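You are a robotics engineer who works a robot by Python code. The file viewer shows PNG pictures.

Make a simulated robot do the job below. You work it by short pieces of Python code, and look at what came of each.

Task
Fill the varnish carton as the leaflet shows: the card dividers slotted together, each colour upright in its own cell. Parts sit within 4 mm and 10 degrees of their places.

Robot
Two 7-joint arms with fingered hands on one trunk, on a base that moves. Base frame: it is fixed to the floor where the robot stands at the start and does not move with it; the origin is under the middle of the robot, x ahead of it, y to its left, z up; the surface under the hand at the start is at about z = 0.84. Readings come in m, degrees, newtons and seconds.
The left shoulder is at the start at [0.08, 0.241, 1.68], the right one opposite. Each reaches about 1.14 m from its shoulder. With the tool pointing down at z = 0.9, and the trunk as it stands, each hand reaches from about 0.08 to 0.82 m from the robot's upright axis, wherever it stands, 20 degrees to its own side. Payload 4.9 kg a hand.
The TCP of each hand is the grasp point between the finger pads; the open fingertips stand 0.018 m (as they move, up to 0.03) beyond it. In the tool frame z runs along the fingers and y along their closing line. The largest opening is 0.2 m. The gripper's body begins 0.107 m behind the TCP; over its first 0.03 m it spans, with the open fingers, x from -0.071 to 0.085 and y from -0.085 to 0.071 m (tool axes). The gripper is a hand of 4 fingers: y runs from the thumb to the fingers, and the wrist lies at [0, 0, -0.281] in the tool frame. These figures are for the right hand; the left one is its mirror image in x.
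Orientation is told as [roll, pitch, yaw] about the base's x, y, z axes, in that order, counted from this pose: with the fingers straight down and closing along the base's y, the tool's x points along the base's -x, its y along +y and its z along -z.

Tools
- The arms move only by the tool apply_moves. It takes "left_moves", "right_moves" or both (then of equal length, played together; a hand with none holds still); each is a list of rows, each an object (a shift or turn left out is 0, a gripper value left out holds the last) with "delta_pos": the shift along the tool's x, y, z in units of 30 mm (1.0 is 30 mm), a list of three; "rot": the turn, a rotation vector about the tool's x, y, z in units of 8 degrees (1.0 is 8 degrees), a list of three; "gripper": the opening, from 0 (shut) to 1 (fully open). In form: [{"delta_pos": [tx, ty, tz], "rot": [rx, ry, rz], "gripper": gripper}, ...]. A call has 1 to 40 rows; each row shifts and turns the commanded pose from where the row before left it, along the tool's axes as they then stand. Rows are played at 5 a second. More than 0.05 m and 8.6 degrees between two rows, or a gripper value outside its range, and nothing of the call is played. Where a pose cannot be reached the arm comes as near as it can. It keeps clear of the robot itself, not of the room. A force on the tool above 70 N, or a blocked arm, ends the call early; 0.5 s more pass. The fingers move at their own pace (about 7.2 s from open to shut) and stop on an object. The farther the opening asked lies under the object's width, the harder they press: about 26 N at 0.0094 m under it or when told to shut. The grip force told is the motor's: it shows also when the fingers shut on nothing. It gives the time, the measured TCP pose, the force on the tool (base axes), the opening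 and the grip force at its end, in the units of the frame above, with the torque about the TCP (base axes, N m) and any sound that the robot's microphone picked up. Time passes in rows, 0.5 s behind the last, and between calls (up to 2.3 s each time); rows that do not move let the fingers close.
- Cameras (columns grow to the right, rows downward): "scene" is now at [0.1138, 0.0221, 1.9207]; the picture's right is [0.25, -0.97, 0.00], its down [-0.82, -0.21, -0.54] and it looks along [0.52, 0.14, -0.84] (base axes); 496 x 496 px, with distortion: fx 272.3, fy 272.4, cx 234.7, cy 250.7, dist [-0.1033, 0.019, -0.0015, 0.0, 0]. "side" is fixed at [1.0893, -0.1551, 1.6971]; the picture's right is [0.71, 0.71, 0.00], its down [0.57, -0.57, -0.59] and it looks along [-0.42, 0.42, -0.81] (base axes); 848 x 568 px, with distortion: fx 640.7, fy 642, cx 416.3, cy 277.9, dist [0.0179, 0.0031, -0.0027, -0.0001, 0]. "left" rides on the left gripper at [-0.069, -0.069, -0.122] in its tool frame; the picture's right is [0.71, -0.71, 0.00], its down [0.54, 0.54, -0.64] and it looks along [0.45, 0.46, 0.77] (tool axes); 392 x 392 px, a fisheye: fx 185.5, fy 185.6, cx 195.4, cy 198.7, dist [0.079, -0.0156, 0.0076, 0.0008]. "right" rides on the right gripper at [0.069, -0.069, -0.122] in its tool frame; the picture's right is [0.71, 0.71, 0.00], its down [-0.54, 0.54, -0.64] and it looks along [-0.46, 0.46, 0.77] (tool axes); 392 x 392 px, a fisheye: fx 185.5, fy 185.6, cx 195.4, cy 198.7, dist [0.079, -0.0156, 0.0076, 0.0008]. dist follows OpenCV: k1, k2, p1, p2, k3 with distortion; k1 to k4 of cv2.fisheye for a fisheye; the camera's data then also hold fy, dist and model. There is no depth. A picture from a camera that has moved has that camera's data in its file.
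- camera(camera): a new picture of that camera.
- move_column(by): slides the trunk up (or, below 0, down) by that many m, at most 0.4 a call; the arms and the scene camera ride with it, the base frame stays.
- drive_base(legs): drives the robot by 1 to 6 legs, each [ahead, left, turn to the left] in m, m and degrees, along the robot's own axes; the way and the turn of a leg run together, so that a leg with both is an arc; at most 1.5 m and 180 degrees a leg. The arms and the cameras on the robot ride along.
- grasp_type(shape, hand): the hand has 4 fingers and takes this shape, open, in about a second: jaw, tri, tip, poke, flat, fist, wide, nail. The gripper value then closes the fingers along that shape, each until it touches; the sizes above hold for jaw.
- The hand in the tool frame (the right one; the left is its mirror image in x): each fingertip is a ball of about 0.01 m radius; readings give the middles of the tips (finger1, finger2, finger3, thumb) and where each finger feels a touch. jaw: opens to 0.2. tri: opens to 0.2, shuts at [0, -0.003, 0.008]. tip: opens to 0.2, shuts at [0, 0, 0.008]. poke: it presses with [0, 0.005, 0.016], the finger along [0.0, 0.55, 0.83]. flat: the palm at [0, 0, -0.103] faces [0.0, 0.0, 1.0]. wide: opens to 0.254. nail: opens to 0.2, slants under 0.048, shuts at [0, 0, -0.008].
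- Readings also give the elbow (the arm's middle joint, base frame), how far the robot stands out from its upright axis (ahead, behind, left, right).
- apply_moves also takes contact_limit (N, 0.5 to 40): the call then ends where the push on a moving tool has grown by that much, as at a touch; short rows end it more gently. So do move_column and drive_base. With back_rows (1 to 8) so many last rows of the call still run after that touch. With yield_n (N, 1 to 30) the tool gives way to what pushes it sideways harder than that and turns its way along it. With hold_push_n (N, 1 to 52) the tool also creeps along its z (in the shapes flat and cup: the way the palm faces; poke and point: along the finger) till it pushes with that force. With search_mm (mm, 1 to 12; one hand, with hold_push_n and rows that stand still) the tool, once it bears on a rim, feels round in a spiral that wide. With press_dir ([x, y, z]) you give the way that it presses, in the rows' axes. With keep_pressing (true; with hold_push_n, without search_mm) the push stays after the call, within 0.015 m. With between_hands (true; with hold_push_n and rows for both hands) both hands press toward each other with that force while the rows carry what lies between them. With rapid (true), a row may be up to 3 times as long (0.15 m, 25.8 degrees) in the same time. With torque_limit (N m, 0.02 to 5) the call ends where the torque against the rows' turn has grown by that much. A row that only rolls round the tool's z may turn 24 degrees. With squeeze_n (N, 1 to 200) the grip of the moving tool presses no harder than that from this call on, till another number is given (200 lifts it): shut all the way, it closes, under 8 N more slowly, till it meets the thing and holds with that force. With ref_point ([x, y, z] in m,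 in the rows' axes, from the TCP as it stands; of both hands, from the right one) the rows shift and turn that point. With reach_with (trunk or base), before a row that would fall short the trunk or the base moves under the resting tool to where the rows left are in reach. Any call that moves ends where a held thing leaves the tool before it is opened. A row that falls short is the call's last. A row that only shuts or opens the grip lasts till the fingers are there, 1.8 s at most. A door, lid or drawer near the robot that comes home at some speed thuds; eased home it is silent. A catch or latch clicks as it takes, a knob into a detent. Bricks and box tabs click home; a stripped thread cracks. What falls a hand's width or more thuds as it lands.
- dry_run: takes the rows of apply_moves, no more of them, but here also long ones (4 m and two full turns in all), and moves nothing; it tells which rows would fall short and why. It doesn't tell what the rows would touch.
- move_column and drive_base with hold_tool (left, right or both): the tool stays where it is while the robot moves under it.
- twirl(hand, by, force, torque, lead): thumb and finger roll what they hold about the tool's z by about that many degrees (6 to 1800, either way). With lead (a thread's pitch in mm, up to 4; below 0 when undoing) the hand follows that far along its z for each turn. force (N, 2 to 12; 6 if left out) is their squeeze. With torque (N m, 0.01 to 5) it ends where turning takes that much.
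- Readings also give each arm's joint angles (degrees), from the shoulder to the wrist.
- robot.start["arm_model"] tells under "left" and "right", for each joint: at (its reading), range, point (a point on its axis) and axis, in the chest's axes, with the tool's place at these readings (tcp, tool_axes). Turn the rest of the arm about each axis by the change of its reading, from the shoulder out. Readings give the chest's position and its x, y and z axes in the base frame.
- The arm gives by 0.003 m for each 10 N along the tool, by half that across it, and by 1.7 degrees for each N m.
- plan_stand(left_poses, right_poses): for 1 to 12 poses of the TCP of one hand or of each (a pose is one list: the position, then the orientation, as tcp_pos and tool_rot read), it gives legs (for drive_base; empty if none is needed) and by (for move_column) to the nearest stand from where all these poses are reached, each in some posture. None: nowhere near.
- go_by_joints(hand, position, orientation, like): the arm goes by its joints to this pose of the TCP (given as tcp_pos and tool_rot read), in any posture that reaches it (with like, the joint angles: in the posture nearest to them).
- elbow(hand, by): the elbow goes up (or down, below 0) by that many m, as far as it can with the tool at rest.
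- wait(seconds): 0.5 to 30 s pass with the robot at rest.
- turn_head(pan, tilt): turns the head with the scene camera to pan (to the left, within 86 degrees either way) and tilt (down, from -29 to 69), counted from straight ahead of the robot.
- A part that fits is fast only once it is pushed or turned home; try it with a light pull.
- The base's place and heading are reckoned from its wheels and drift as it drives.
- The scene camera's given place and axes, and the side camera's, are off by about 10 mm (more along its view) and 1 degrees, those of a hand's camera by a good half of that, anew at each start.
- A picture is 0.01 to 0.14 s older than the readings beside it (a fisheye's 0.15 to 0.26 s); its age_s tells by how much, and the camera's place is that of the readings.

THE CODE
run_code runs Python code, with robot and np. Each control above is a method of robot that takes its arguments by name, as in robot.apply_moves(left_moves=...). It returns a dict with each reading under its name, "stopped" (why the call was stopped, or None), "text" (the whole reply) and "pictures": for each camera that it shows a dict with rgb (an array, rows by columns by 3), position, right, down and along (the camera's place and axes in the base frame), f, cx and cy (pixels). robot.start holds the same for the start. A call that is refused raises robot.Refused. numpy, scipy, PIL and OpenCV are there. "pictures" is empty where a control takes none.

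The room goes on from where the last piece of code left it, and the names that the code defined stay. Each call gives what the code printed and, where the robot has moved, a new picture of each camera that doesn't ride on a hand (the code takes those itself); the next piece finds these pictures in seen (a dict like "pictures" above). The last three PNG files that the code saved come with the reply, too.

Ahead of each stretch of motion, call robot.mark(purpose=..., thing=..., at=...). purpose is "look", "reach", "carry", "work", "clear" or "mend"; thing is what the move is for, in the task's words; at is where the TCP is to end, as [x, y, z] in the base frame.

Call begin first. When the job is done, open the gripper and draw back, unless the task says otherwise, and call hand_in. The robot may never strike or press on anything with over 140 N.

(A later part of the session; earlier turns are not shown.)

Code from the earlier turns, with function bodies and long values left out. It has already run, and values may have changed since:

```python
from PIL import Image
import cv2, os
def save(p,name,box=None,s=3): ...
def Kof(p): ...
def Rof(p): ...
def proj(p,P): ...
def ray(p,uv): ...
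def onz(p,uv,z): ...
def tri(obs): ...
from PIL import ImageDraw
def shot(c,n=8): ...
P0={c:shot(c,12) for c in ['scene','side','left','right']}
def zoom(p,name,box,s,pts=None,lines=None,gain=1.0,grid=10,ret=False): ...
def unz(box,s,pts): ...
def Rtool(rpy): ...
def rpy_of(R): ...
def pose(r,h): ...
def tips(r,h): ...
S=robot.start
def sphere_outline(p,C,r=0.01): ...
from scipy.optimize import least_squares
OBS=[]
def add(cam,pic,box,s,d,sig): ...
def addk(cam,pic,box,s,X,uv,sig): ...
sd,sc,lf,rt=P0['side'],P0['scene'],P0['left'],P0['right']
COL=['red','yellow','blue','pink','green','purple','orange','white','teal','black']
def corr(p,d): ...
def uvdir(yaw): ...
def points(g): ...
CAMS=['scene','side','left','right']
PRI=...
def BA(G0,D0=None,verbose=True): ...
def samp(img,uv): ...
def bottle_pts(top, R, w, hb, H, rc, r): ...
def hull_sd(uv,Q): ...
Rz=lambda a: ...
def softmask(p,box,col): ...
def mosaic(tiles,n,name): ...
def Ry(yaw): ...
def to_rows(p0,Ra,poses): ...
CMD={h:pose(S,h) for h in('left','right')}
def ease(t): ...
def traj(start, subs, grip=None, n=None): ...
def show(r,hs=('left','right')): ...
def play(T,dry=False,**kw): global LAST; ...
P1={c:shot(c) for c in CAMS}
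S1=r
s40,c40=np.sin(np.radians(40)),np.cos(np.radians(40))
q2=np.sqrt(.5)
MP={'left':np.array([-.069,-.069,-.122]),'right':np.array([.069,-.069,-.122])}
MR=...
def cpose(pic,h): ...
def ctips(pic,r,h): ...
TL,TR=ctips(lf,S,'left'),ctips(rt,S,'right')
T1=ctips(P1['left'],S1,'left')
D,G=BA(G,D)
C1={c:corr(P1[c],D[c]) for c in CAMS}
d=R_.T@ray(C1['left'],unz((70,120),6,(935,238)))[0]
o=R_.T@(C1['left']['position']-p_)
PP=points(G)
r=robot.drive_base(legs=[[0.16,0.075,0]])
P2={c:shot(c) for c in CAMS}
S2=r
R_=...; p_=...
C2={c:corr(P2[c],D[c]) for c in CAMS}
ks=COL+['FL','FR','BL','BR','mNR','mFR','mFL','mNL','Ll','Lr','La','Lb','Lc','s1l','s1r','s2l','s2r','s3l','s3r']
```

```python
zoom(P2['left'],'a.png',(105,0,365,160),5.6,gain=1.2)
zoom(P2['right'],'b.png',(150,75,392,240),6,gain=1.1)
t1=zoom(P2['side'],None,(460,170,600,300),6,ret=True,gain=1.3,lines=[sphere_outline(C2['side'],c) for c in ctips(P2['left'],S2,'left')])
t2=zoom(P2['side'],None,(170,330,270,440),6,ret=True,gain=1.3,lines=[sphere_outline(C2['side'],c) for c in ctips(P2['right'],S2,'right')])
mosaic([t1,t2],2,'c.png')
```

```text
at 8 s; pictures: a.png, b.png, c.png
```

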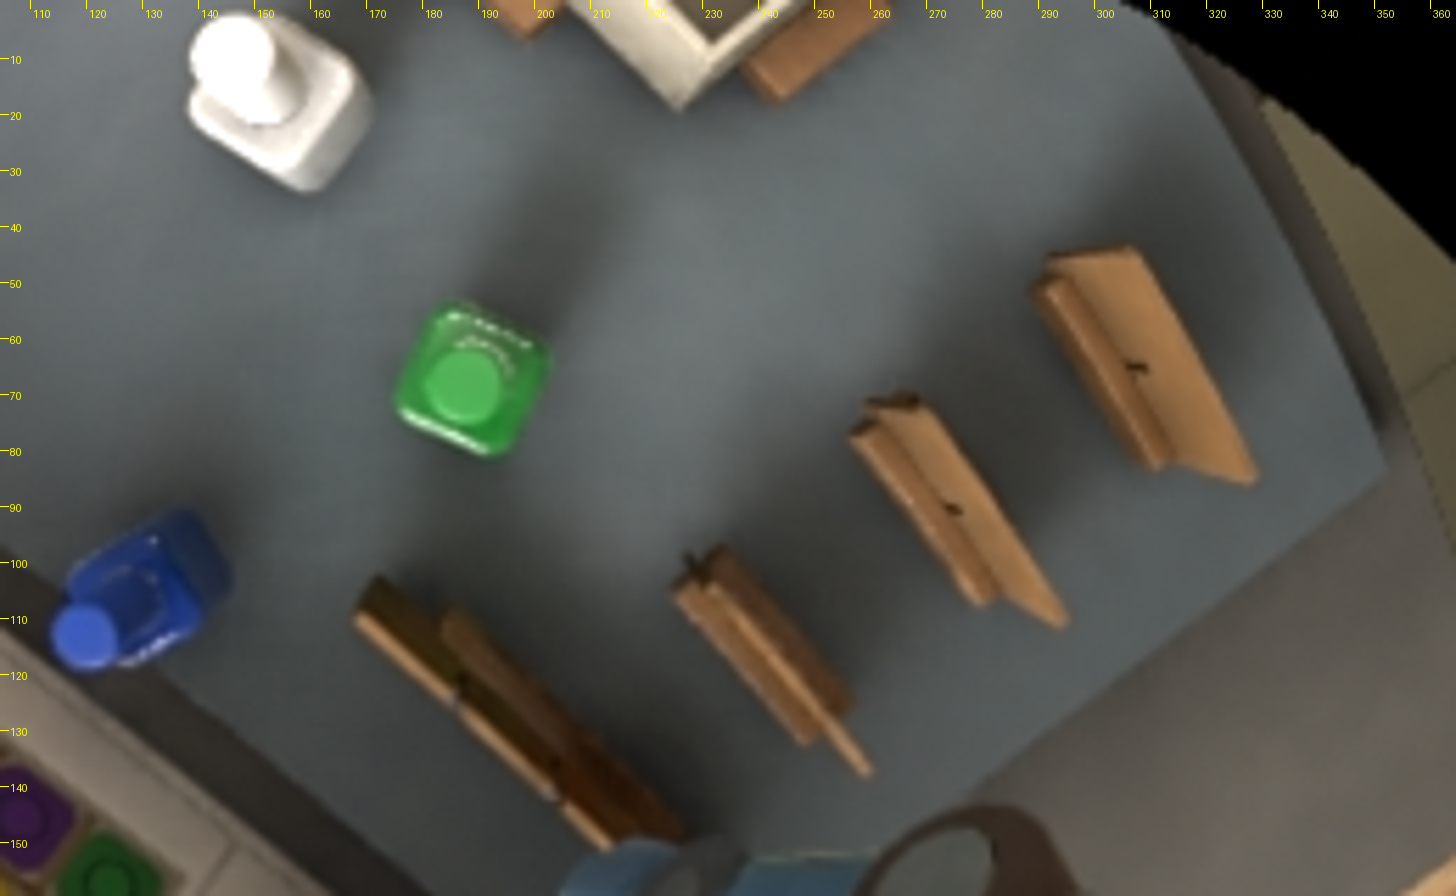

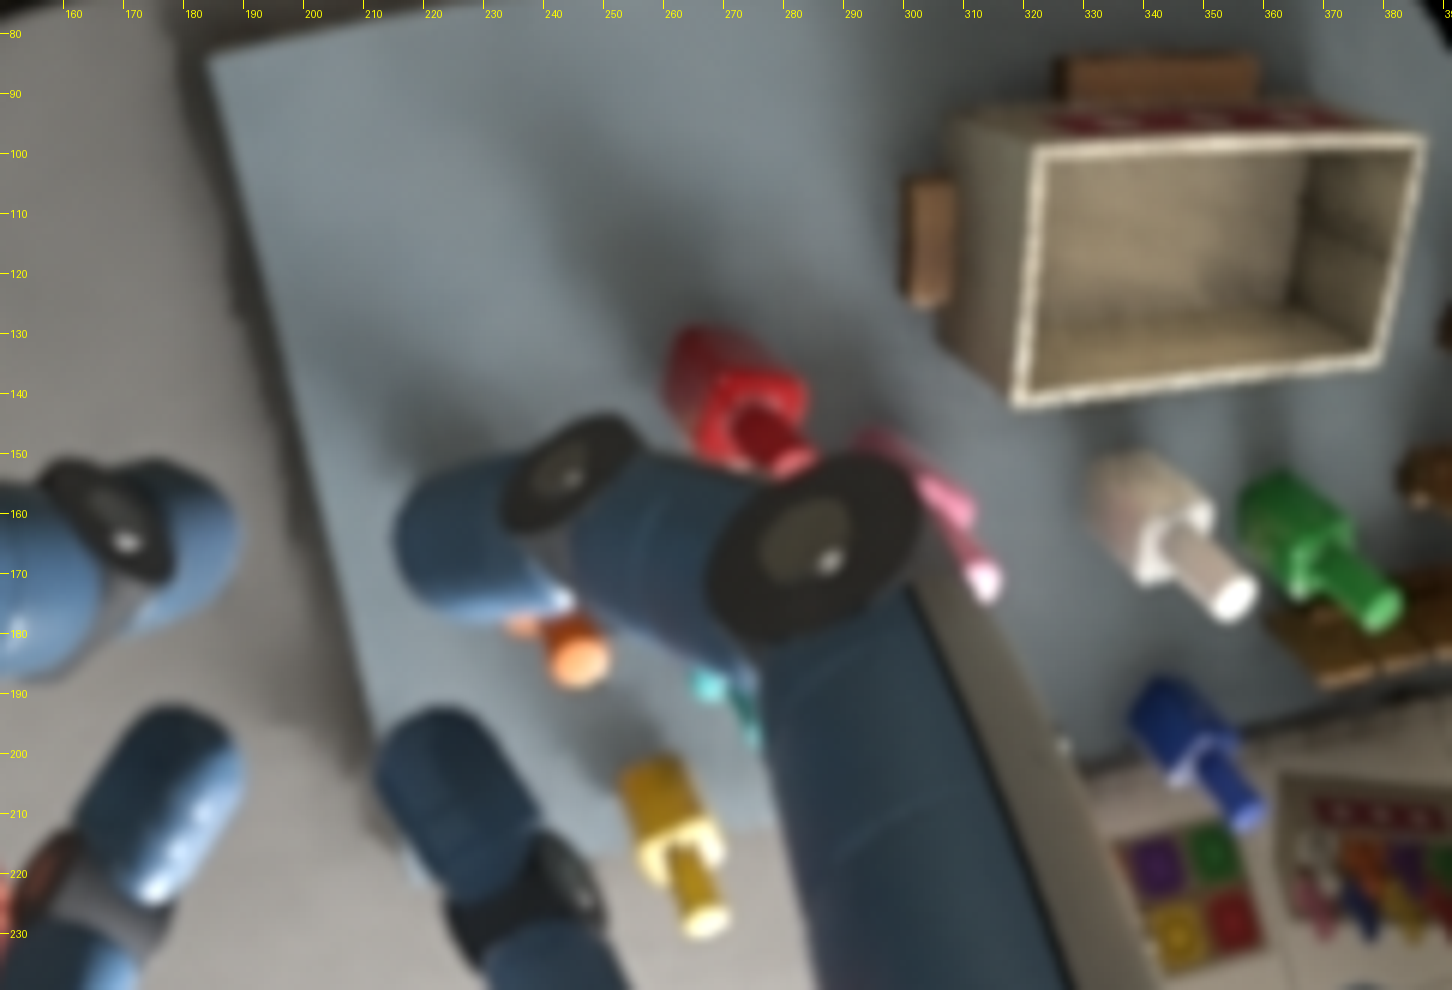

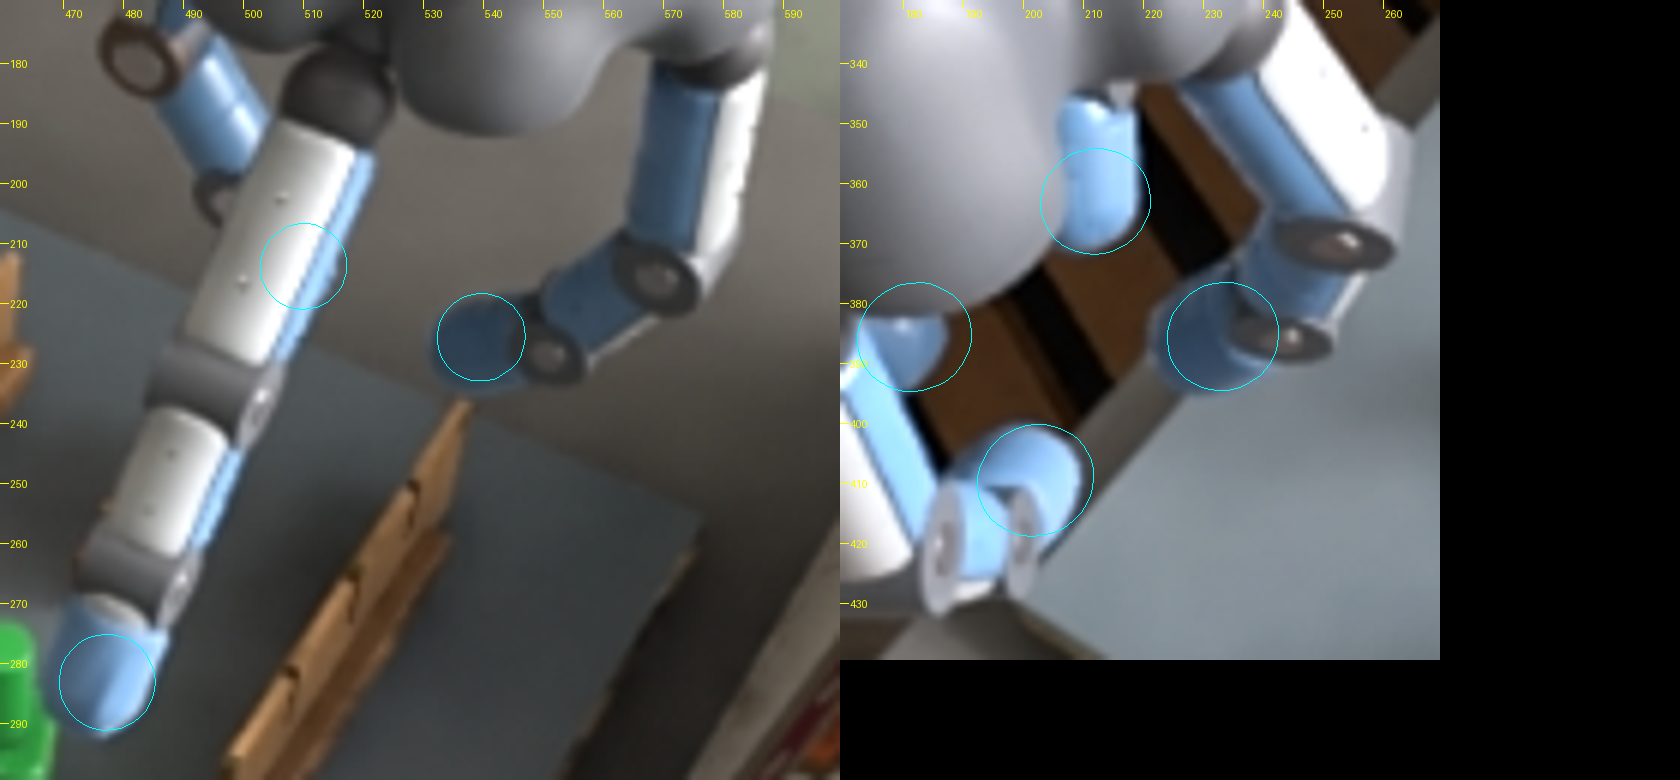

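```python
print(P2['side']['position'],P2['side']['right'],P0['side']['position'])
add('left',P2['left'],(105,0),5.6,dict(white=(232,54),green=(463,386),blue=(84,637),Lr=(359,618),Lc=(456,705),Lb=(559,800),s3r=(710,586),s3l=(869,775),s2r=(922,403),s2l=(1063,626),s1r=(1133,250),s1l=(1253,482),mNL=(1387,467),BL=(710,52),BLb=(679,112)),0.3)
add('right',P2['right'],(150,75),6,dict(mNR=(206,61),FR=(1038,152),FL=(1419,141),BL=(1377,359),BR=(1019,402),white=(1233,597),green=(1379,609),blue=(1246,814),yellow=(706,921),orange=(580,662)),0.4)
add('right',P1['right'],(0,0),3.3,dict(FL=(1241,575),BL=(1211,653),green=(1203,746),orange=(872,796),yellow=(910,872)),0.8)
T2=ctips(P2['right'],S2,'right')
for X,uv in zip(T2,[(468,538),(440,770),(180,770),(165,535)]): addk('right',P2['right'],(150,75),6,X,uv,1.0)
for X,uv in zip(T2[[0,1,2]],[(248,198),(368,340),(187,478)]): addk('side',P2['side'],(170,330),6,X,uv,1.0)
for X,uv in zip(ctips(P2['left'],S2,'left')[[0,1]],[(102,685),(476,346)]): addk('side',P2['side'],(460,170),6,X,uv,.7)
PRE={id(p) for PS in(P0,P1) for p in PS.values()}
SIDE0={k:P0['side'][k] for k in('position','right','down','along')}
from scipy.sparse import lil_matrix
def BA(G0,D0,verbose=True,sig_p=.0004,sig_r=np.radians(.05)):
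    keys=list(G0); groups={}
    for o in OBS: groups.setdefault(id(o[1]),[]).append(o)
    hg=[k for k,ob in groups.items() if ob[0][0] in('left','right')]; nk=24+len(keys)
    pre={k:(np.array([o[3] for o in ob]),np.array([o[4] for o in ob])[:,None]) for k,ob in groups.items()}
    def unpack(x): return {c:x[6*i:6*i+6] for i,c in enumerate(CAMS)},dict(zip(keys,x[24:nk]))
    def res(x,show=False):
        D,g=unpack(x); P=points(g); out=[]; c0=np.array([.7,.2,0]); Ro=Rz(g['oyaw'])
        for k,ob in groups.items():
            cam,pic=ob[0][:2]
            if cam=='side': pic={**pic,**SIDE0}
            isn=np.array([isinstance(o[2],str) for o in ob])
            X=np.array([P[o[2]] if isinstance(o[2],str) else o[2] for o in ob])
            if k in PRE: X[isn]=(X[isn]-c0)@Ro.T+c0+[g['ox'],g['oy'],0]
            if k in hg:
                n=x[nk+6*hg.index(k):][:6]; c=np.array(pic['position']); X[isn]=X[isn]+n[:3]+np.cross(n[3:],X[isn]-c)
                out.append(n/np.array([sig_p]*3+[sig_r]*3))
            e=proj(corr(pic,D[cam]),X)-pre[k][0]; out.append((e/pre[k][1]).ravel())
            if show: print(cam,'rms %.2f'%np.sqrt((e**2).mean()),np.round(n[:3]*1000,1) if k in hg else '',[(o[2] if isinstance(o[2],str) else 'tip',tuple(np.round(j,1).tolist())) for o,j in zip(ob,e) if np.abs(j).max()>0.9])
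        for c in CAMS: out.append(D[c]/np.array(PRI[c]))
        out.append([(g['wall']-.003)/.0005])
        return np.concatenate(out)
    x0=np.r_[np.concatenate([D0[c] for c in CAMS]),[G0[k] for k in keys],np.zeros(6*len(hg))]
    s=least_squares(res,x0,loss='soft_l1',f_scale=2,x_scale='jac',max_nfev=25)
    D,g=unpack(s.x); sd_=np.sqrt(np.diag(np.linalg.pinv(s.jac.T@s.jac)))
    if verbose:
        res(s.x,True)
        for i,c in enumerate(CAMS): print(c,D[c][:3]*1000,np.degrees(D[c][3:]),'+-',np.round(sd_[6*i:6*i+3]*1000,1),np.round(np.degrees(sd_[6*i+3:6*i+6]),2))
        print({k:(round(float(g[k]),4),round(float(e),4)) for k,e in zip(keys,sd_[24:])})
    return D,g
G.update(ox=0.,oy=0.,oyaw=0.)
D,G=BA(G,D); PP=points(G)
def cam(c,n=8):
    p=shot(c,n); q=corr({**p,**SIDE0} if c=='side' else p,D[c]); q['raw']=p; return q
def recorr(p,c): return corr({**p,**SIDE0} if c=='side' else p,D[c])
```

```text
[ 1.0893 -0.1551  1.6971] [0.7077 0.7065 0.    ] [ 1.0893 -0.1551  1.6971]
side rms 0.64  [('Lr', (0.9, -0.3)), ('s2r', (-0.5, 1.2)), ('tip', (-2.9, 2.1)), ('tip', (-2.7, 1.1)), ('tip', (-0.9, 0.9)), ('tip', (0.5, 1.1)), ('tip', (1.0, 0.2))]
left rms 0.56 [-0.1 -0.1 -0.1] [('Lb', (-1.0, 0.7)), ('s3l', (-1.3, -0.2)), ('s2r', (1.0, -0.2)), ('tip', (-1.0, -1.2)), ('tip', (-0.9, -0.1)), ('tip', (0.9, 0.4)), ('tip', (1.4, 0.1))]
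right rms 0.49 [ 0.2  0.  -0. ] [('tip', (1.1, 0.6)), ('tip', (-1.6, -1.1))]
scene rms 0.31  [('tip', (0.4, -1.5))]
left rms 0.31 [-0.4  0.1  0. ] [('tip', (-0.1, 1.1))]
side rms 0.42  []
left rms 0.35 [ 0.4 -0.1  0.2] [('s2r', (0.1, 1.4))]
right rms 0.48 [-0.4  0.1 -0. ] [('tip', (-0.5, -1.5))]
right rms 0.38 [ 0.1 -0.2 -0.1] []
side rms 0.73  [('tip', (1.6, -0.8)), ('tip', (0.6, -1.1))]
scene [-1.0362 -7.6908 -2.9174] [-0.1137 -0.3122  0.1046] +- [5.3 5.8 3.3] [0.28 0.25 0.17]
side [2.6114 1.4914 3.2575] [ 0.2099  0.2103 -0.1226] +- [2.  1.9 1.2] [0.12 0.13 0.09]
left [-0.4926  6.1761  1.4275] [-0.4152 -0.2077 -0.0736] +- [0.6 0.7 0.8] [0.15 0.12 0.1 ]
right [-6.3612  1.6311 -0.0439] [-0.6333  0.3688 -0.2728] +- [0.6 0.7 1. ] [0.14 0.12 0.1 ]
{'cx': (0.6443, 0.0006), 'cy': (0.1855, 0.0006), 'cyaw': (14.0034, 0.1505), 'cL': (0.1433, 0.0004), 'cW': (0.0718, 0.0003), 'cz': (0.9054, 0.0008), 'mz': (0.8552, 0.001), 'capz': (0.929, 0.0007), 'dz': (0.9011, 0.0008), 'mx': (0.7228, 0.0007), 'my': (0.2042, 0.0006), 'myaw': (14.0129, 0.11), 'mL': (0.5573, 0.0009), 'mW': (0.3281, 0.0007), 'Lx': (0.7764, 0.0006), 'Ly': (0.3987, 0.0007), 'Lyaw': (13.9995, 0.2765), 'LL': (0.1374, 0.0007), 'pitch': (0.036, 0.0003), 'sL': (0.0661, 0.0003), 'wall': (0.0031, 0.0004), 's1x': (0.5825, 0.0007), 's1y': (0.3707, 0.0007), 's1yaw': (12.8854, 0.4812), 's2x': (0.6459, 0.0007), 's2y': (0.3858, 0.0007), 's2yaw': (13.4363, 0.4537), 's3x': (0.7089, 0.0007), 's3y': (0.4011, 0.0007), 's3yaw': (14.3198, 0.4402), 'redx': (0.7152, 0.0009), 'redy': (0.0468, 0.0007), 'yellowx': (0.8873, 0.0008), 'yellowy': (0.0679, 0.0007), 'bluex': (0.8396, 0.0007), 'bluey': (0.2971, 0.0007), 'pinkx': (0.7449, 0.0008), 'pinky': (0.1147, 0.0007), 'greenx': (0.7415, 0.0006), 'greeny': (0.3001, 0.0006), 'purplex': (0.9061, 0.0009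), 'purpley': (-0.0057, 0.0008), 'orangex': (0.7757, 0.0008), 'orangey': (-0.0012, 0.0006), 'whitex': (0.7421, 0.0006), 'whitey': (0.2204, 0.0006), 'tealx': (0.7979, 0.0008), 'tealy': (0.0647, 0.0007), 'blackx': (0.8499, 0.0008), 'blacky': (0.1442, 0.0008), 'ox': (-0.0032, 0.0006), 'oy': (-0.0029, 0.0005), 'oyaw': (-0.2712, 0.0969)}
at 8 s; pictures: none, as the robot has not moved
```

```python
for h in('left','right'): CMD[h]=cpose(P2[h],h)
U,V=uvdir(14.0); Z=np.array([0,0,1.])
gL=np.array([G['Lx'],G['Ly'],G['dz']+.0015])-.018*V
robot.mark(purpose='reach',thing='long card divider',at=gL.tolist())
r=play({'left':traj(CMD['left'],[(gL,-76.0,0,9)],{2:.09})})
A=cam('left'); Sd=cam('side'); p_,R_=cpose(A['raw'],'left'); print(p_,rpy_of(R_)); A3,S3,Sd3=A,r,Sd
def seg(p,a,b,n=12): return proj(p,np.linspace(a,b,n))
zoom(A,'a.png',(110,70,310,260),6,gain=1.4,pts=proj(A,[PP[k] for k in ks]),lines=[sphere_outline(A,c) for c in ctips(A['raw'],r,'left')])
zoom(A,'b.png',(0,0,392,280),3.6,grid=50,pts=proj(A,[PP[k] for k in ks]),gain=1.2)
zoom(Sd,'c.png',(460,210,580,330),8,gain=1.3,lines=[sphere_outline(Sd,c) for c in ctips(A['raw'],r,'left')])
```

```text
t 10.5 stopped None {}
left [0.7798, 0.3817, 0.9012] [-0.1, 0.1, -76.0] F [1.0, 0.4, 0.5] M [-0.03, 0.0, -0.01] open 0.0188 ff 0.0 
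  tips [[-0.1461, -0.0001, -0.0132], [0.0004, 0.0176, 0.0078], [0.1423, -0.0002, -0.0113], [0.0, -0.0188, 0.008]] 
  q [15.3, 11.7, -11.0, 75.1, 2.2, -86.5, 9.0] cmd [0.7808 0.3812 0.9026] [  0.   0. -76.]
[0.7799 0.3821 0.9023] [ -0.0326   0.0755 -76.1929]
at 10 s; pictures: scene, side, a.png, b.png, c.png
```

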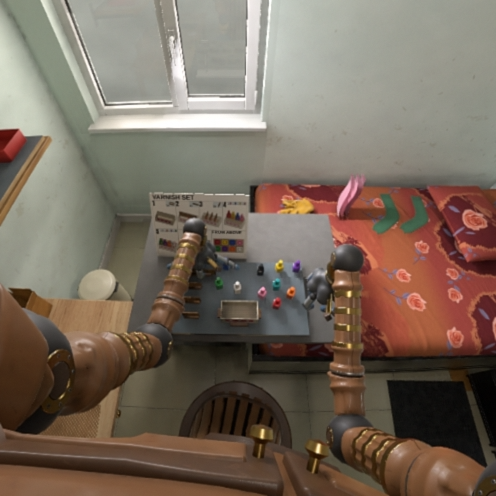

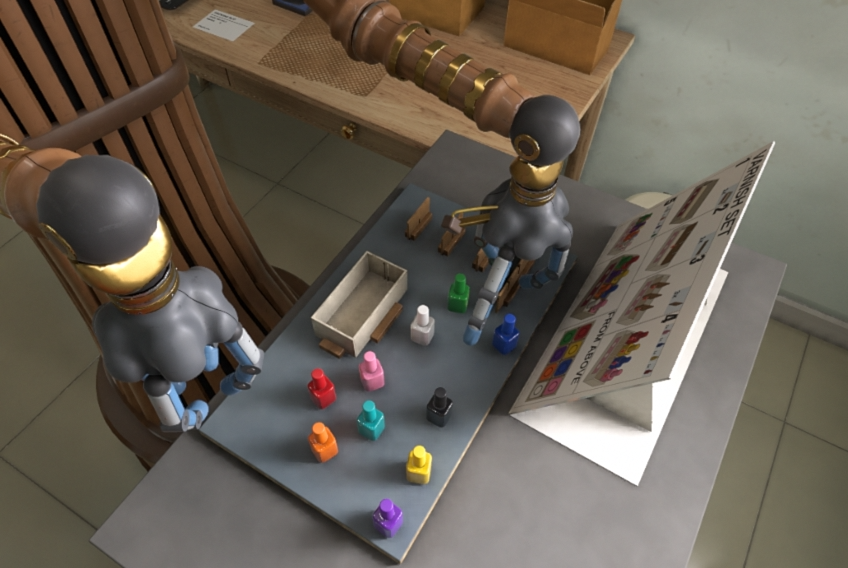

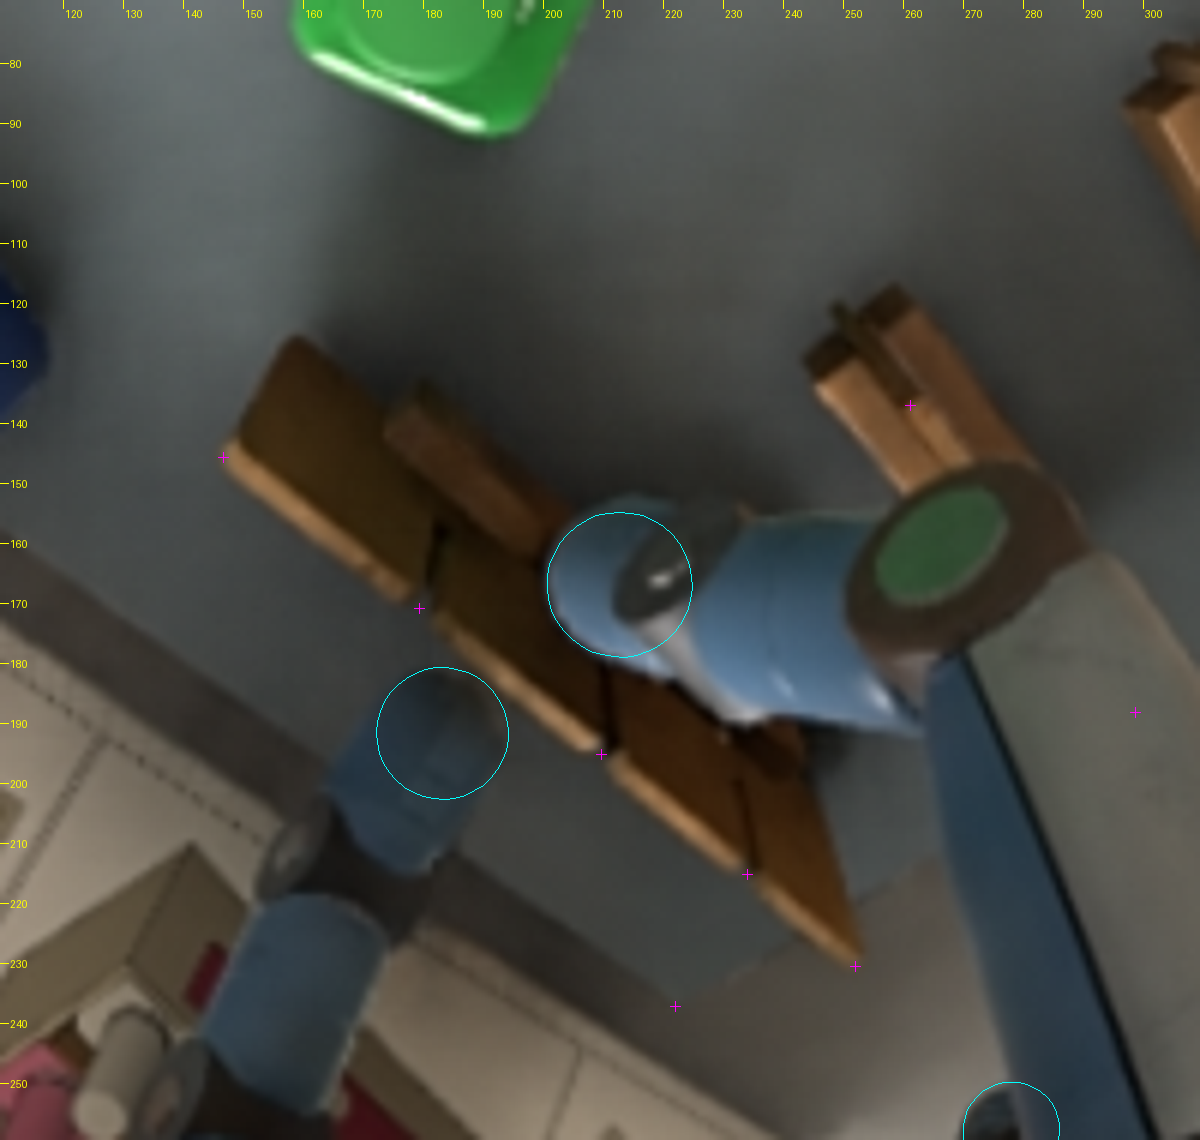

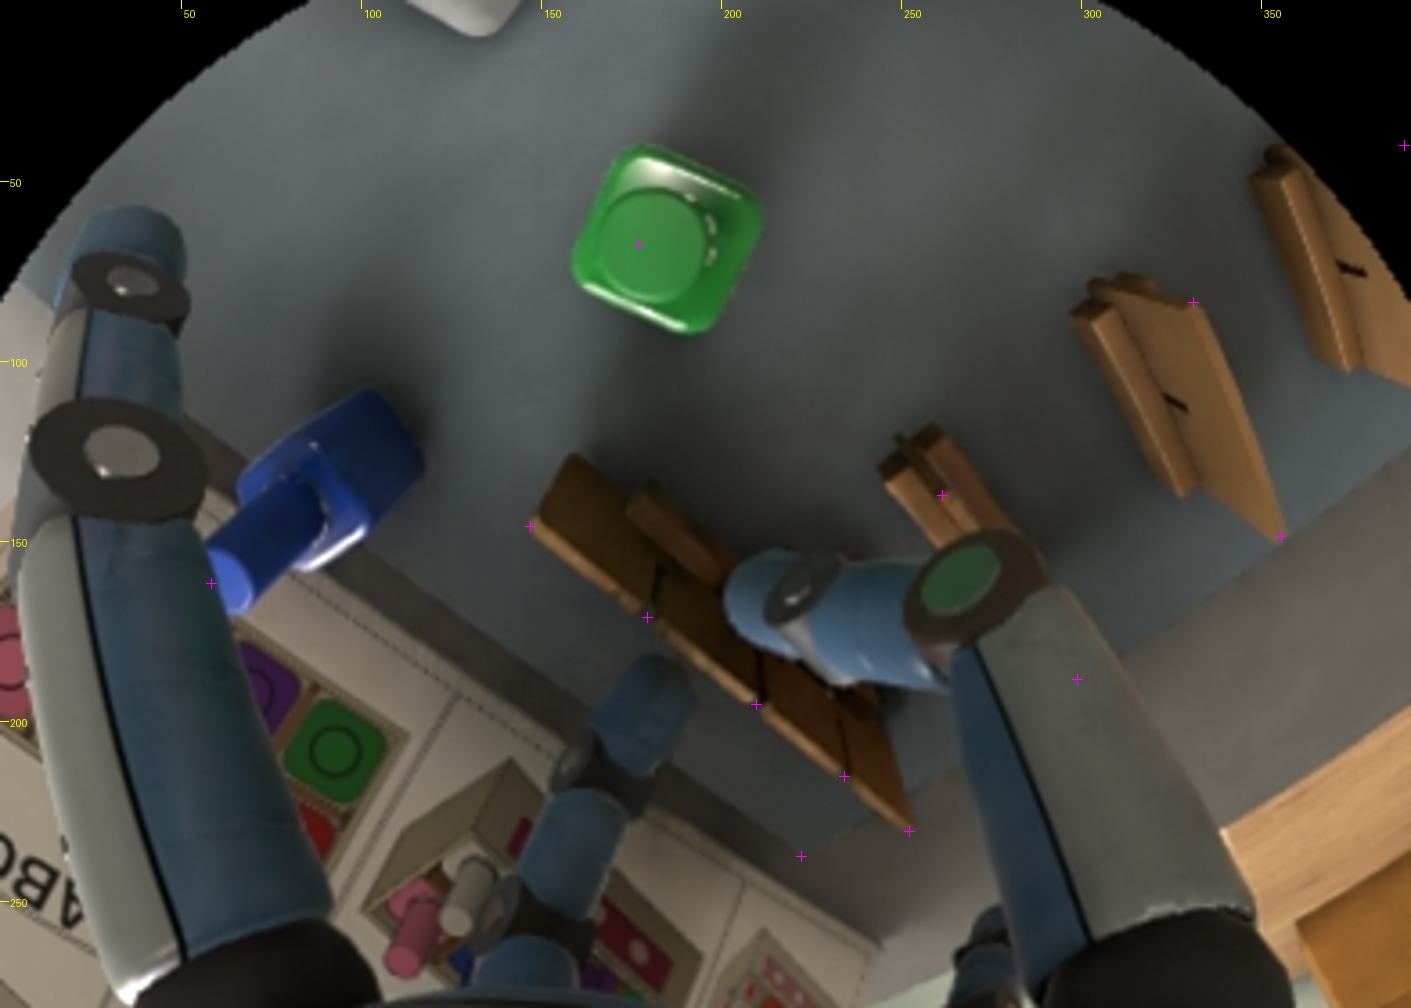

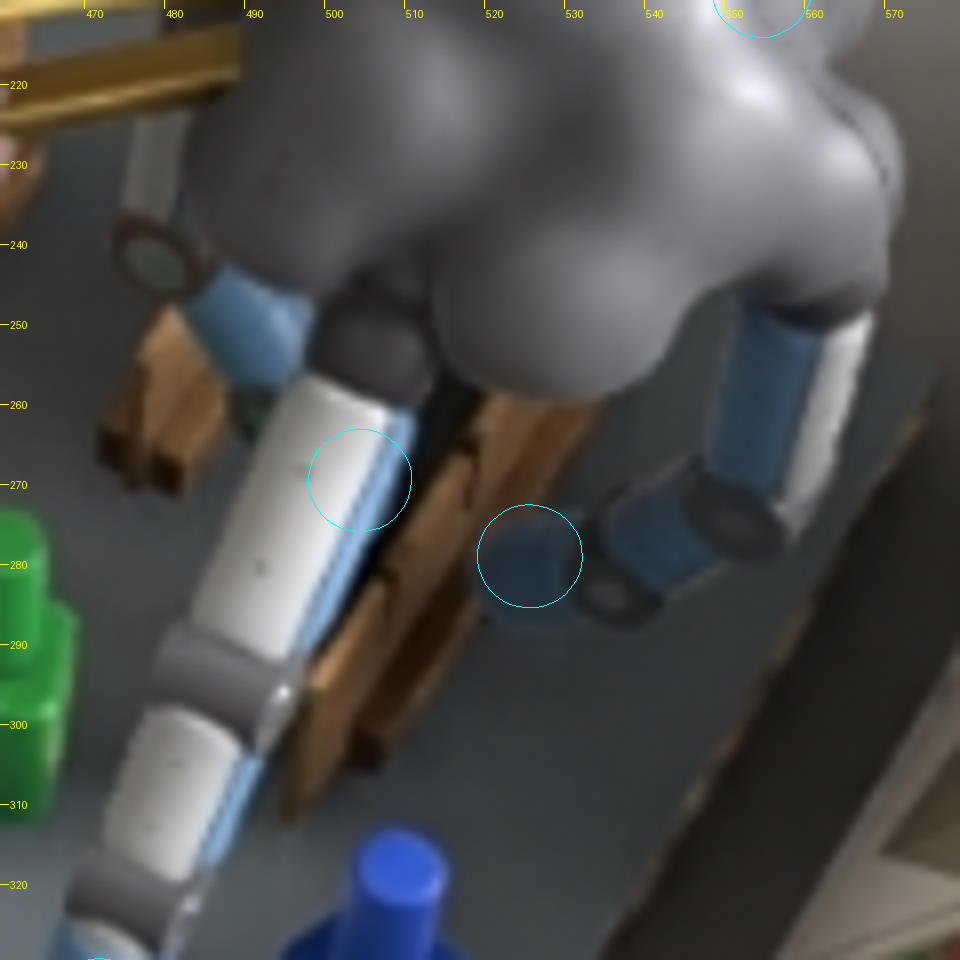

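```python
add('left',A3['raw'],(110,70),6,dict(Lr=(226,450),Lc=(421,605),Lb=(607,756),La=(752,876),Ll=(860,961),s3r=(917,403),mFL=(680,1003)),0.4)
add('left',A3['raw'],(0,0),3.6,dict(green=(652,245),s2r=(1195,304),s2l=(1281,537)),0.5)
D,G=BA(G,D,sig_p=.0007,sig_r=np.radians(.08)); PP=points(G)
def rect(p,o,ex,ey,xr,yr,s=8000,gain=1.3,grid=.01):
    xs=np.arange(xr[0],xr[1],1/s); ys=np.arange(yr[1],yr[0],-1/s)
    X=o+xs[None,:,None]*ex+ys[:,None,None]*ey
    uv=proj(p,X.reshape(-1,3)).reshape(len(ys),len(xs),2).astype(np.float32)
    im=Image.fromarray(np.clip(cv2.remap(p['rgbf'],uv[...,0],uv[...,1],cv2.INTER_CUBIC)*gain,0,255).astype(np.uint8)); d=ImageDraw.Draw(im)
    for x in np.arange(np.ceil(xr[0]/grid),xr[1]/grid)*grid:
        d.text(((x-xr[0])*s+2,2),'%d'%round(x*1000),fill=(255,255,0))
        for y in np.arange(np.ceil(yr[0]/grid),yr[1]/grid)*grid:
            a,b=(x-xr[0])*s,(yr[1]-y)*s; d.line([(a-2,b),(a+2,b)],fill=(0,255,255)); d.line([(a,b-2),(a,b+2)],fill=(0,255,255))
            d.text((2,b-5),'%d'%round(y*1000),fill=(255,255,0))
    return im
A=recorr(A3['raw'],'left'); p_,R_=cpose(A3['raw'],'left')
print('divider top centre in tool',R_.T@(np.array([G['Lx'],G['Ly'],G['dz']])-p_))
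u,v=uvdir(G['Lyaw']); o=np.array([G['Lx'],G['Ly'],G['dz']])
mosaic([rect(A,o-u*.0015,-v,Z,(-.08,.08),(-.055,.012),gain=2.2),rect(A,o,-v,u,(-.08,.08),(-.015,.015),gain=1.8)],1,'a.png')
u,v=uvdir(G['s2yaw']); o=np.array([G['s2x'],G['s2y'],G['dz']])
mosaic([rect(A,o+u*.0015,v,Z,(-.045,.045),(-.055,.012),gain=1.6),rect(A,np.array([G['greenx'],G['greeny'],G['mz']+.038]),-V,U,(-.03,.03),(-.03,.03))],2,'b.png')
```

```text
side rms 0.65  [('s2r', (-0.5, 1.2)), ('tip', (-2.9, 2.0)), ('tip', (-2.8, 1.0)), ('tip', (-0.8, 1.0)), ('tip', (0.6, 1.2)), ('tip', (1.1, 0.3))]
left rms 0.54 [-0.2 -0.2 -0.2] [('Lb', (-1.0, 0.6)), ('s3l', (-1.3, -0.3)), ('s2r', (0.9, -0.2)), ('tip', (-0.7, -1.2)), ('tip', (1.3, 0.3))]
right rms 0.45 [ 0.2  0.  -0.1] [('tip', (1.0, 0.9)), ('tip', (-1.2, -0.9))]
scene rms 0.30  [('tip', (0.3, -1.5))]
left rms 0.30 [-0.5  0.2  0.2] [('tip', (-0.0, 1.1))]
side rms 0.42  []
left rms 0.38 [ 0.9 -0.2  0.6] [('s2r', (0.1, 1.5))]
right rms 0.49 [-0.5 -0.1 -0. ] [('tip', (-0.5, -1.5))]
right rms 0.28 [ 0.2 -0.3 -0.2] []
side rms 0.71  [('tip', (1.5, -0.9)), ('tip', (0.6, -1.0))]
left rms 0.34 [-0.3  0.2 -0.2] []
scene [-0.8637 -7.9041 -3.1972] [-0.124  -0.3228  0.0872] +- [5.3 5.9 3.4] [0.29 0.25 0.17]
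side [2.7878 1.6495 3.1595] [ 0.2203  0.2    -0.1424] +- [2.1 1.8 1.2] [0.12 0.13 0.09]
left [-0.8828  6.1217  1.1607] [-0.4574 -0.1038 -0.0548] +- [0.6 0.6 0.8] [0.13 0.12 0.11]
right [-6.345   1.6736 -0.3847] [-0.6089  0.3517 -0.3139] +- [0.6 0.7 1. ] [0.16 0.14 0.12]
{'cx': (0.6439, 0.0007), 'cy': (0.1855, 0.0007), 'cyaw': (14.0518, 0.1595), 'cL': (0.1432, 0.0004), 'cW': (0.0718, 0.0003), 'cz': (0.9054, 0.0009), 'mz': (0.855, 0.0011), 'capz': (0.9289, 0.0008), 'dz': (0.9011, 0.0009), 'mx': (0.7222, 0.0007), 'my': (0.2043, 0.0007), 'myaw': (14.0619, 0.116), 'mL': (0.5576, 0.001), 'mW': (0.3281, 0.0008), 'Lx': (0.7759, 0.0007), 'Ly': (0.3987, 0.0008), 'Lyaw': (13.995, 0.2149), 'LL': (0.1381, 0.0006), 'pitch': (0.0363, 0.0003), 'sL': (0.0661, 0.0003), 'wall': (0.0031, 0.0004), 's1x': (0.582, 0.0008), 's1y': (0.3706, 0.0008), 's1yaw': (12.936, 0.4813), 's2x': (0.6455, 0.0007), 's2y': (0.3858, 0.0008), 's2yaw': (13.4405, 0.36), 's3x': (0.7083, 0.0007), 's3y': (0.4011, 0.0008), 's3yaw': (14.2534, 0.3904), 'redx': (0.7148, 0.0009), 'redy': (0.0468, 0.0008), 'yellowx': (0.887, 0.0009), 'yellowy': (0.068, 0.0008), 'bluex': (0.8391, 0.0008), 'bluey': (0.2971, 0.0008), 'pinkx': (0.7445, 0.0009), 'pinky': (0.1147, 0.0008), 'greenx': (0.7408, 0.0007), 'greeny': (0.3004, 0.0007), 'purplex': (0.9058, 0.001), 'purpley': (-0.0056, 0.0009), 'orangex': (0.7754, 0.0009), 'orangey': (-0.0012, 0.0007), 'whitex': (0.7417, 0.0007), 'whitey': (0.2204, 0.0007), 'tealx': (0.7975, 0.0009), 'tealy': (0.0647, 0.0008), 'blackx': (0.8495, 0.0009), 'blacky': (0.1443, 0.0009), 'ox': (-0.0028, 0.0008), 'oy': (-0.0029, 0.0007), 'oyaw': (-0.2763, 0.1033)}
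divider top centre in tool [0.017  0.0001 0.0011]
at 10 s; pictures: a.png, b.png
```

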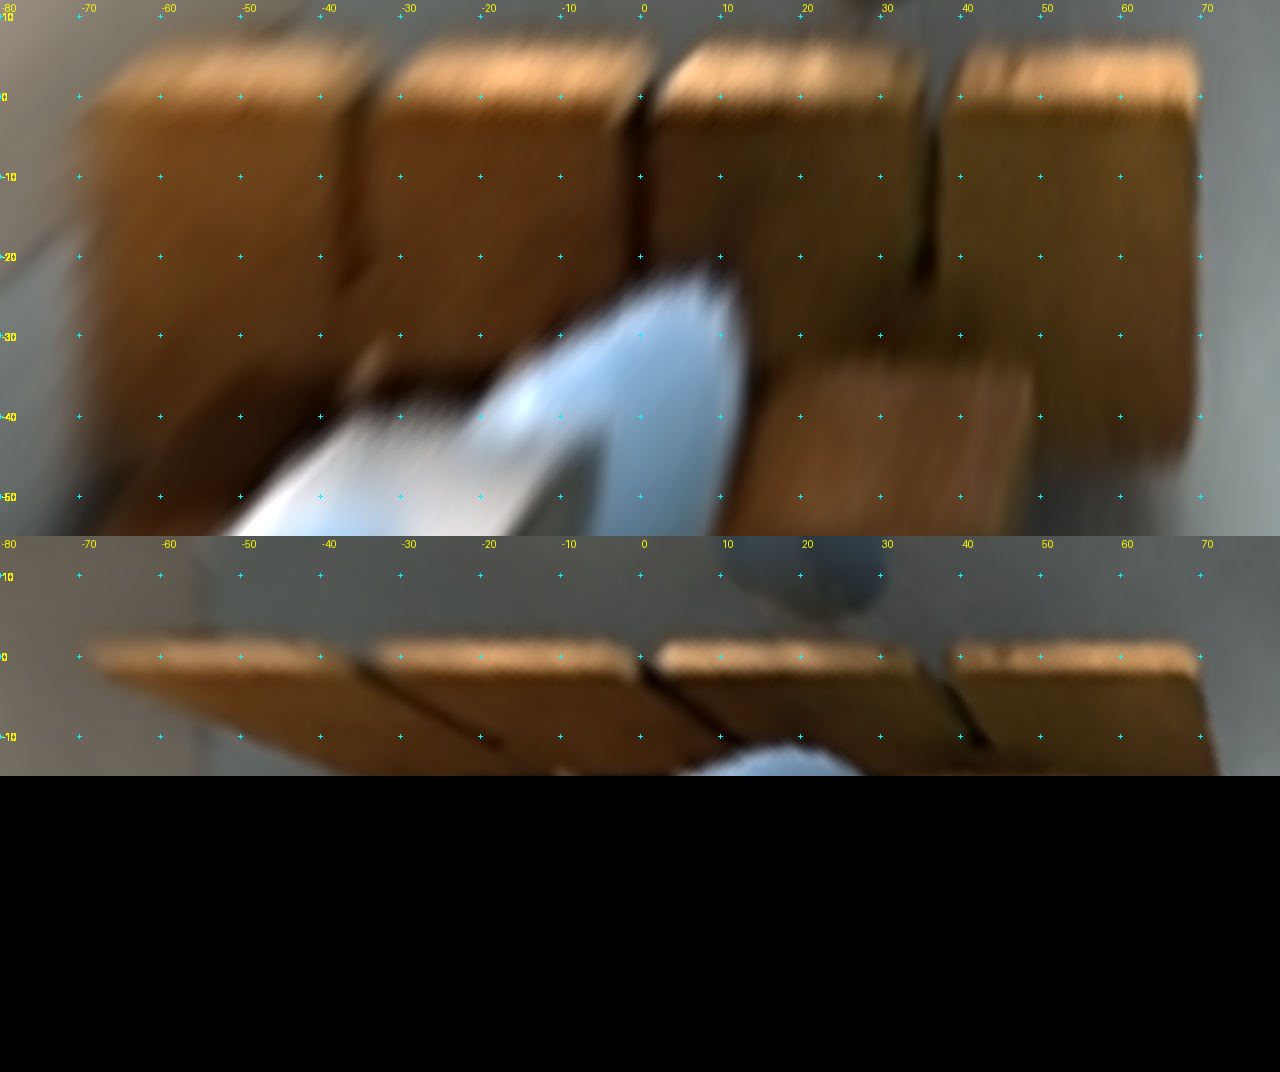

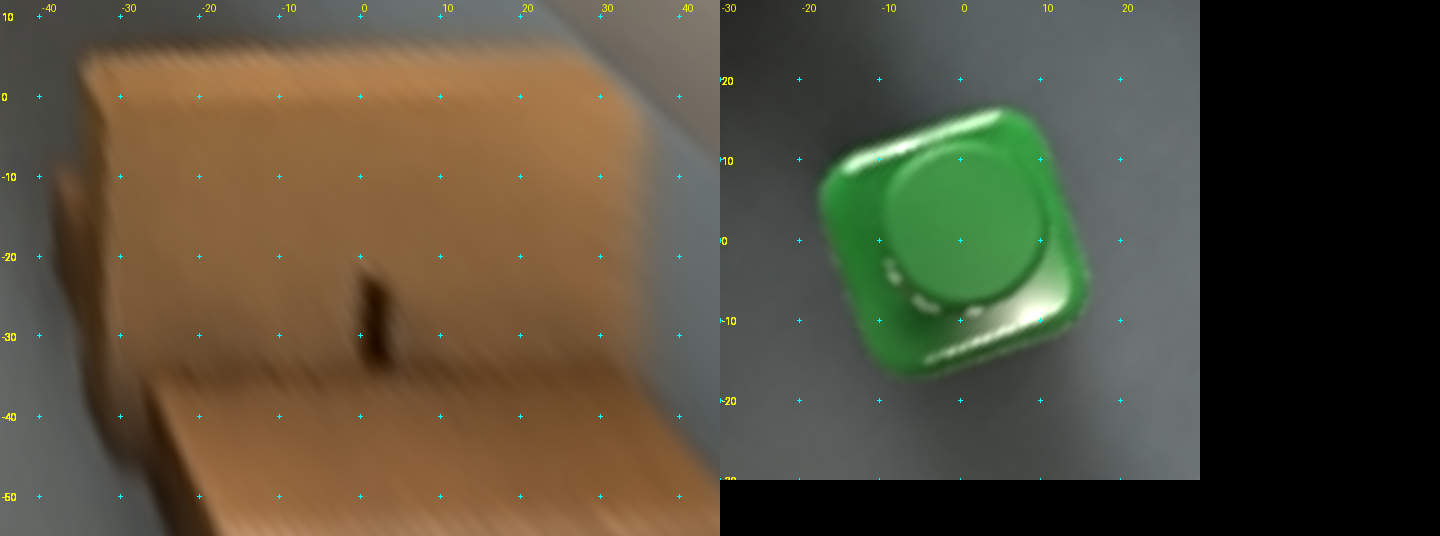

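```python
def hold(h,n,g=None): return [(CMD[h][0],CMD[h][1],g if k==0 else None) for k in range(n)]
r=play({'left':hold('left',2,0.0)},squeeze_n=15); print(r['text'].split('right_tcp')[0])
A=cam('left'); p_,R_=cpose(A['raw'],'left'); print(p_,rpy_of(R_)); A4=A
zoom(A,'a.png',(110,70,310,260),6,gain=1.4,pts=proj(A,[PP[k] for k in ks]),lines=[sphere_outline(A,c) for c in ctips(A['raw'],r,'left')])
```

```text
t 12.2 stopped None {'left_touch': [None, [0.0001, 0.0016, 0.0071], None, [-0.0002, -0.0013, 0.0074]]}
left [0.7797, 0.3818, 0.9013] [-0.1, 0.1, -76.0] F [-0.8, -0.1, 0.3] M [0.03, -0.02, 0.0] open 0.0004 ff 15.4 
  tips [[-0.1291, 0.0, -0.0005], [0.0003, 0.0095, 0.0069], [0.128, -0.0002, 0.0008], [-0.0003, -0.0079, 0.0071]] 
  q [15.3, 11.7, -11.0, 75.1, 2.2, -86.5, 9.0] cmd [0.7808 0.3812 0.9026] [  0.   0. -76.]
clock: 12.2
left_tcp_pos: [0.7797, 0.3818, 0.9013]
left_tool_rot: [-0.1, 0.1, -76.0]
left_ft_force: [-0.8, -0.1, 0.3]
left_mean force: [-0.04, -0.06, 0.12]
left_moment: [0.03, -0.02, 0.0]
left_opening: 0.0004
left_finger_force: 15.4
left_shape: tip
left_fingertips: [[-0.1291, 0.0, -0.0005], [0.0003, 0.0095, 0.0069], [0.128, -0.0002, 0.0008], [-0.0003, -0.0079, 0.0071]]
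left_touch: [-, [0.0001, 0.0016, 0.0071], -, [-0.0002, -0.0013, 0.0074]]
left_joint angles: [15.3, 11.7, -11.0, 75.1, 2.2, -86.5, 9.0]
left_elbow: [0.3662, 0.345, 1.2501]

[0.7797 0.3822 0.9023] [ -0.0478   0.0619 -76.1874]
at 12 s; pictures: scene, side, a.png
```

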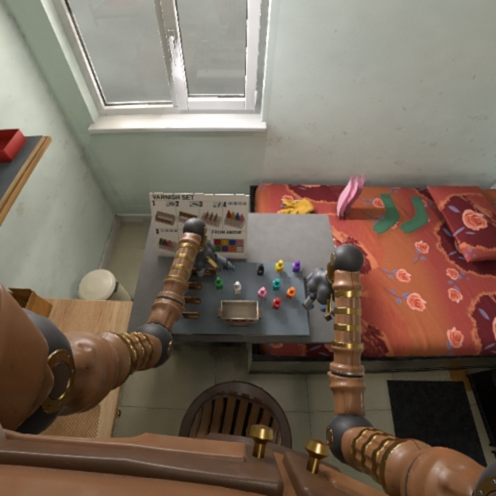

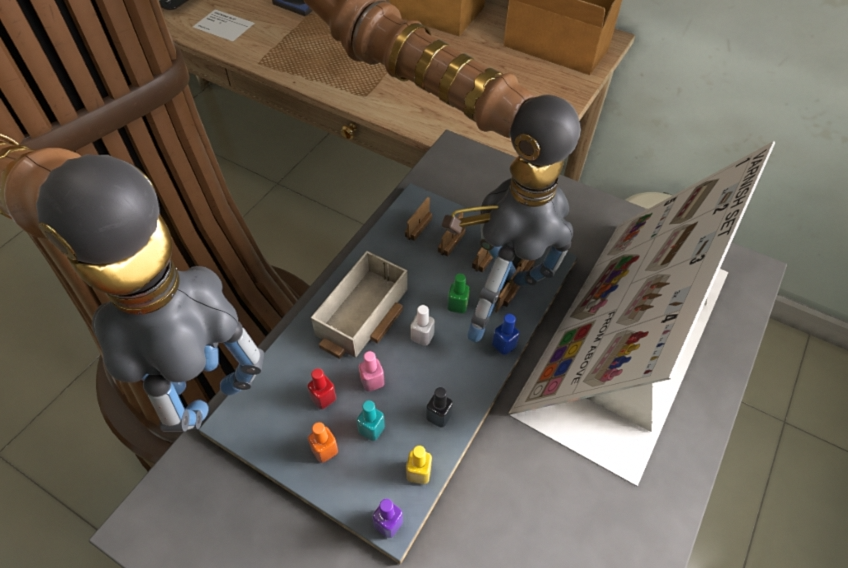

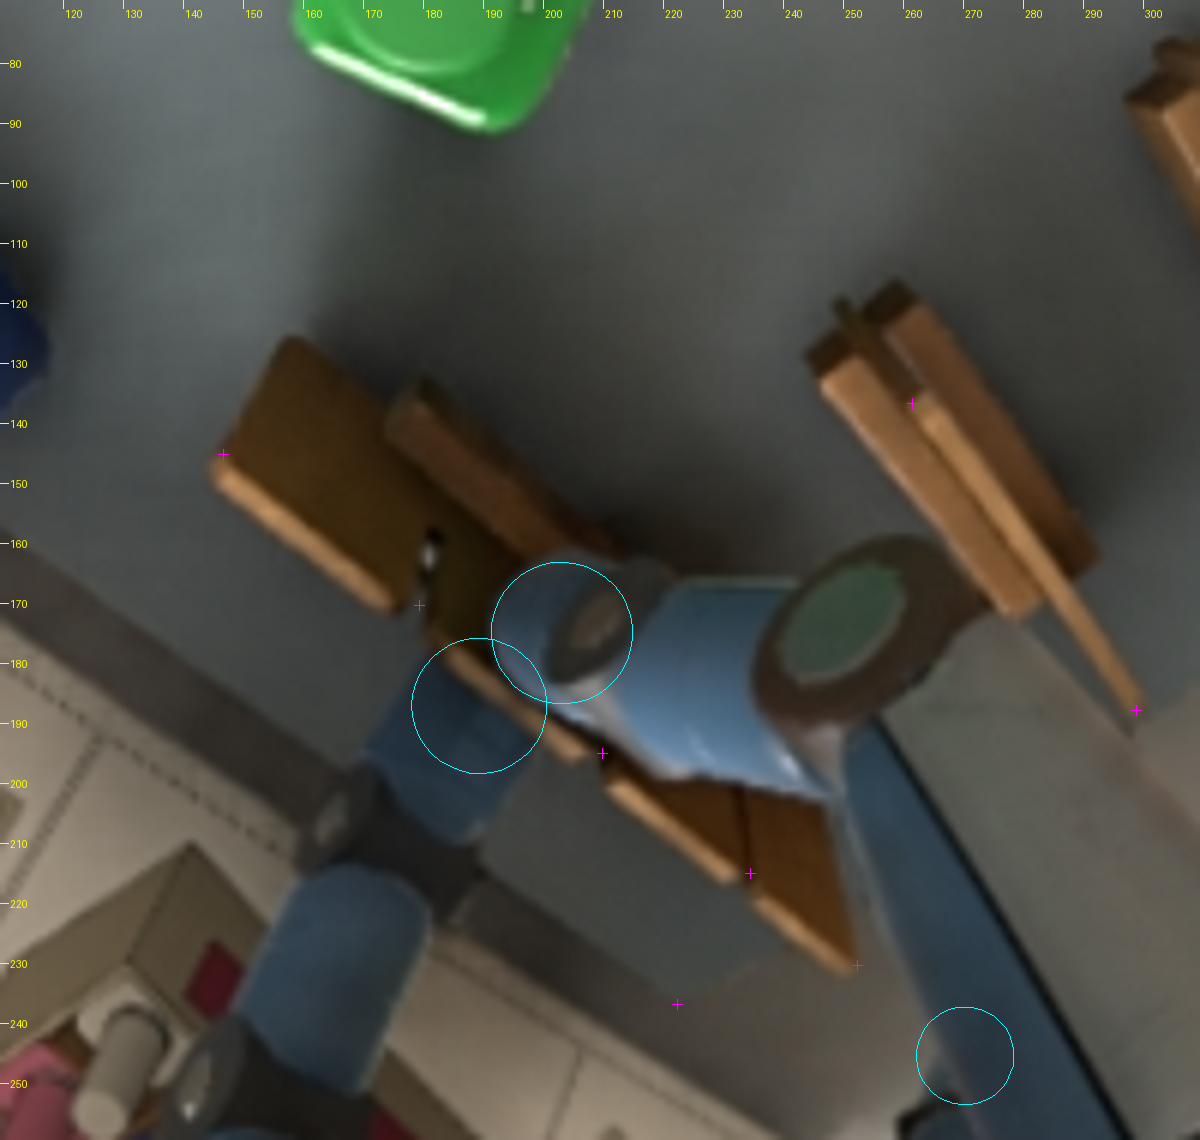

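```python
CC=np.array([G['cx'],G['cy'],0])
pL=CC-.017*V-.0008*U
robot.mark(purpose='carry',thing='long card divider',at=(pL+Z*.91).tolist())
p0=CMD['left'][0]
r=play({'left':traj(CMD['left'],[(np.r_[p0[:2],.995],-76,0,7),(pL+Z*.995,-76,4,11),(pL+Z*.960,-76,12,5)])})
A=cam('left'); Sd=cam('side'); p_,R_=cpose(A['raw'],'left'); print(p_,rpy_of(R_)); A5,S5,Sd5=A,r,Sd
zoom(A,'a.png',(110,70,310,260),6.5,gain=1.3,pts=proj(A,[PP[k] for k in ks]))
zoom(Sd,'b.png',(290,220,430,370),8,gain=1.2,pts=proj(Sd,[PP[k] for k in ks]))
```

```text
t 16.1 stopped None {'left_touch': [None, [0.0005, 0.0016, 0.0071], None, [-0.0003, -0.0016, 0.0072]]}
left [0.6444, 0.1685, 0.9603] [-0.1, 0.1, -76.0] F [0.1, 0.0, 1.0] M [-0.01, 0.01, 0.01] open 0.0004 ff 15.3 
  tips [[-0.1157, -0.0001, 0.0065], [0.0003, 0.0095, 0.0069], [0.1285, 0.0001, -0.0001], [-0.0003, -0.0079, 0.0071]] 
  q [1.9, -3.7, -21.0, 100.7, -1.5, -97.1, 32.5] cmd [0.6472 0.1688 0.96  ] [  0.   0. -76.]
[0.6467 0.1696 0.9605] [  0.017    0.1922 -76.1807]
at 16 s; pictures: scene, side, a.png, b.png
```

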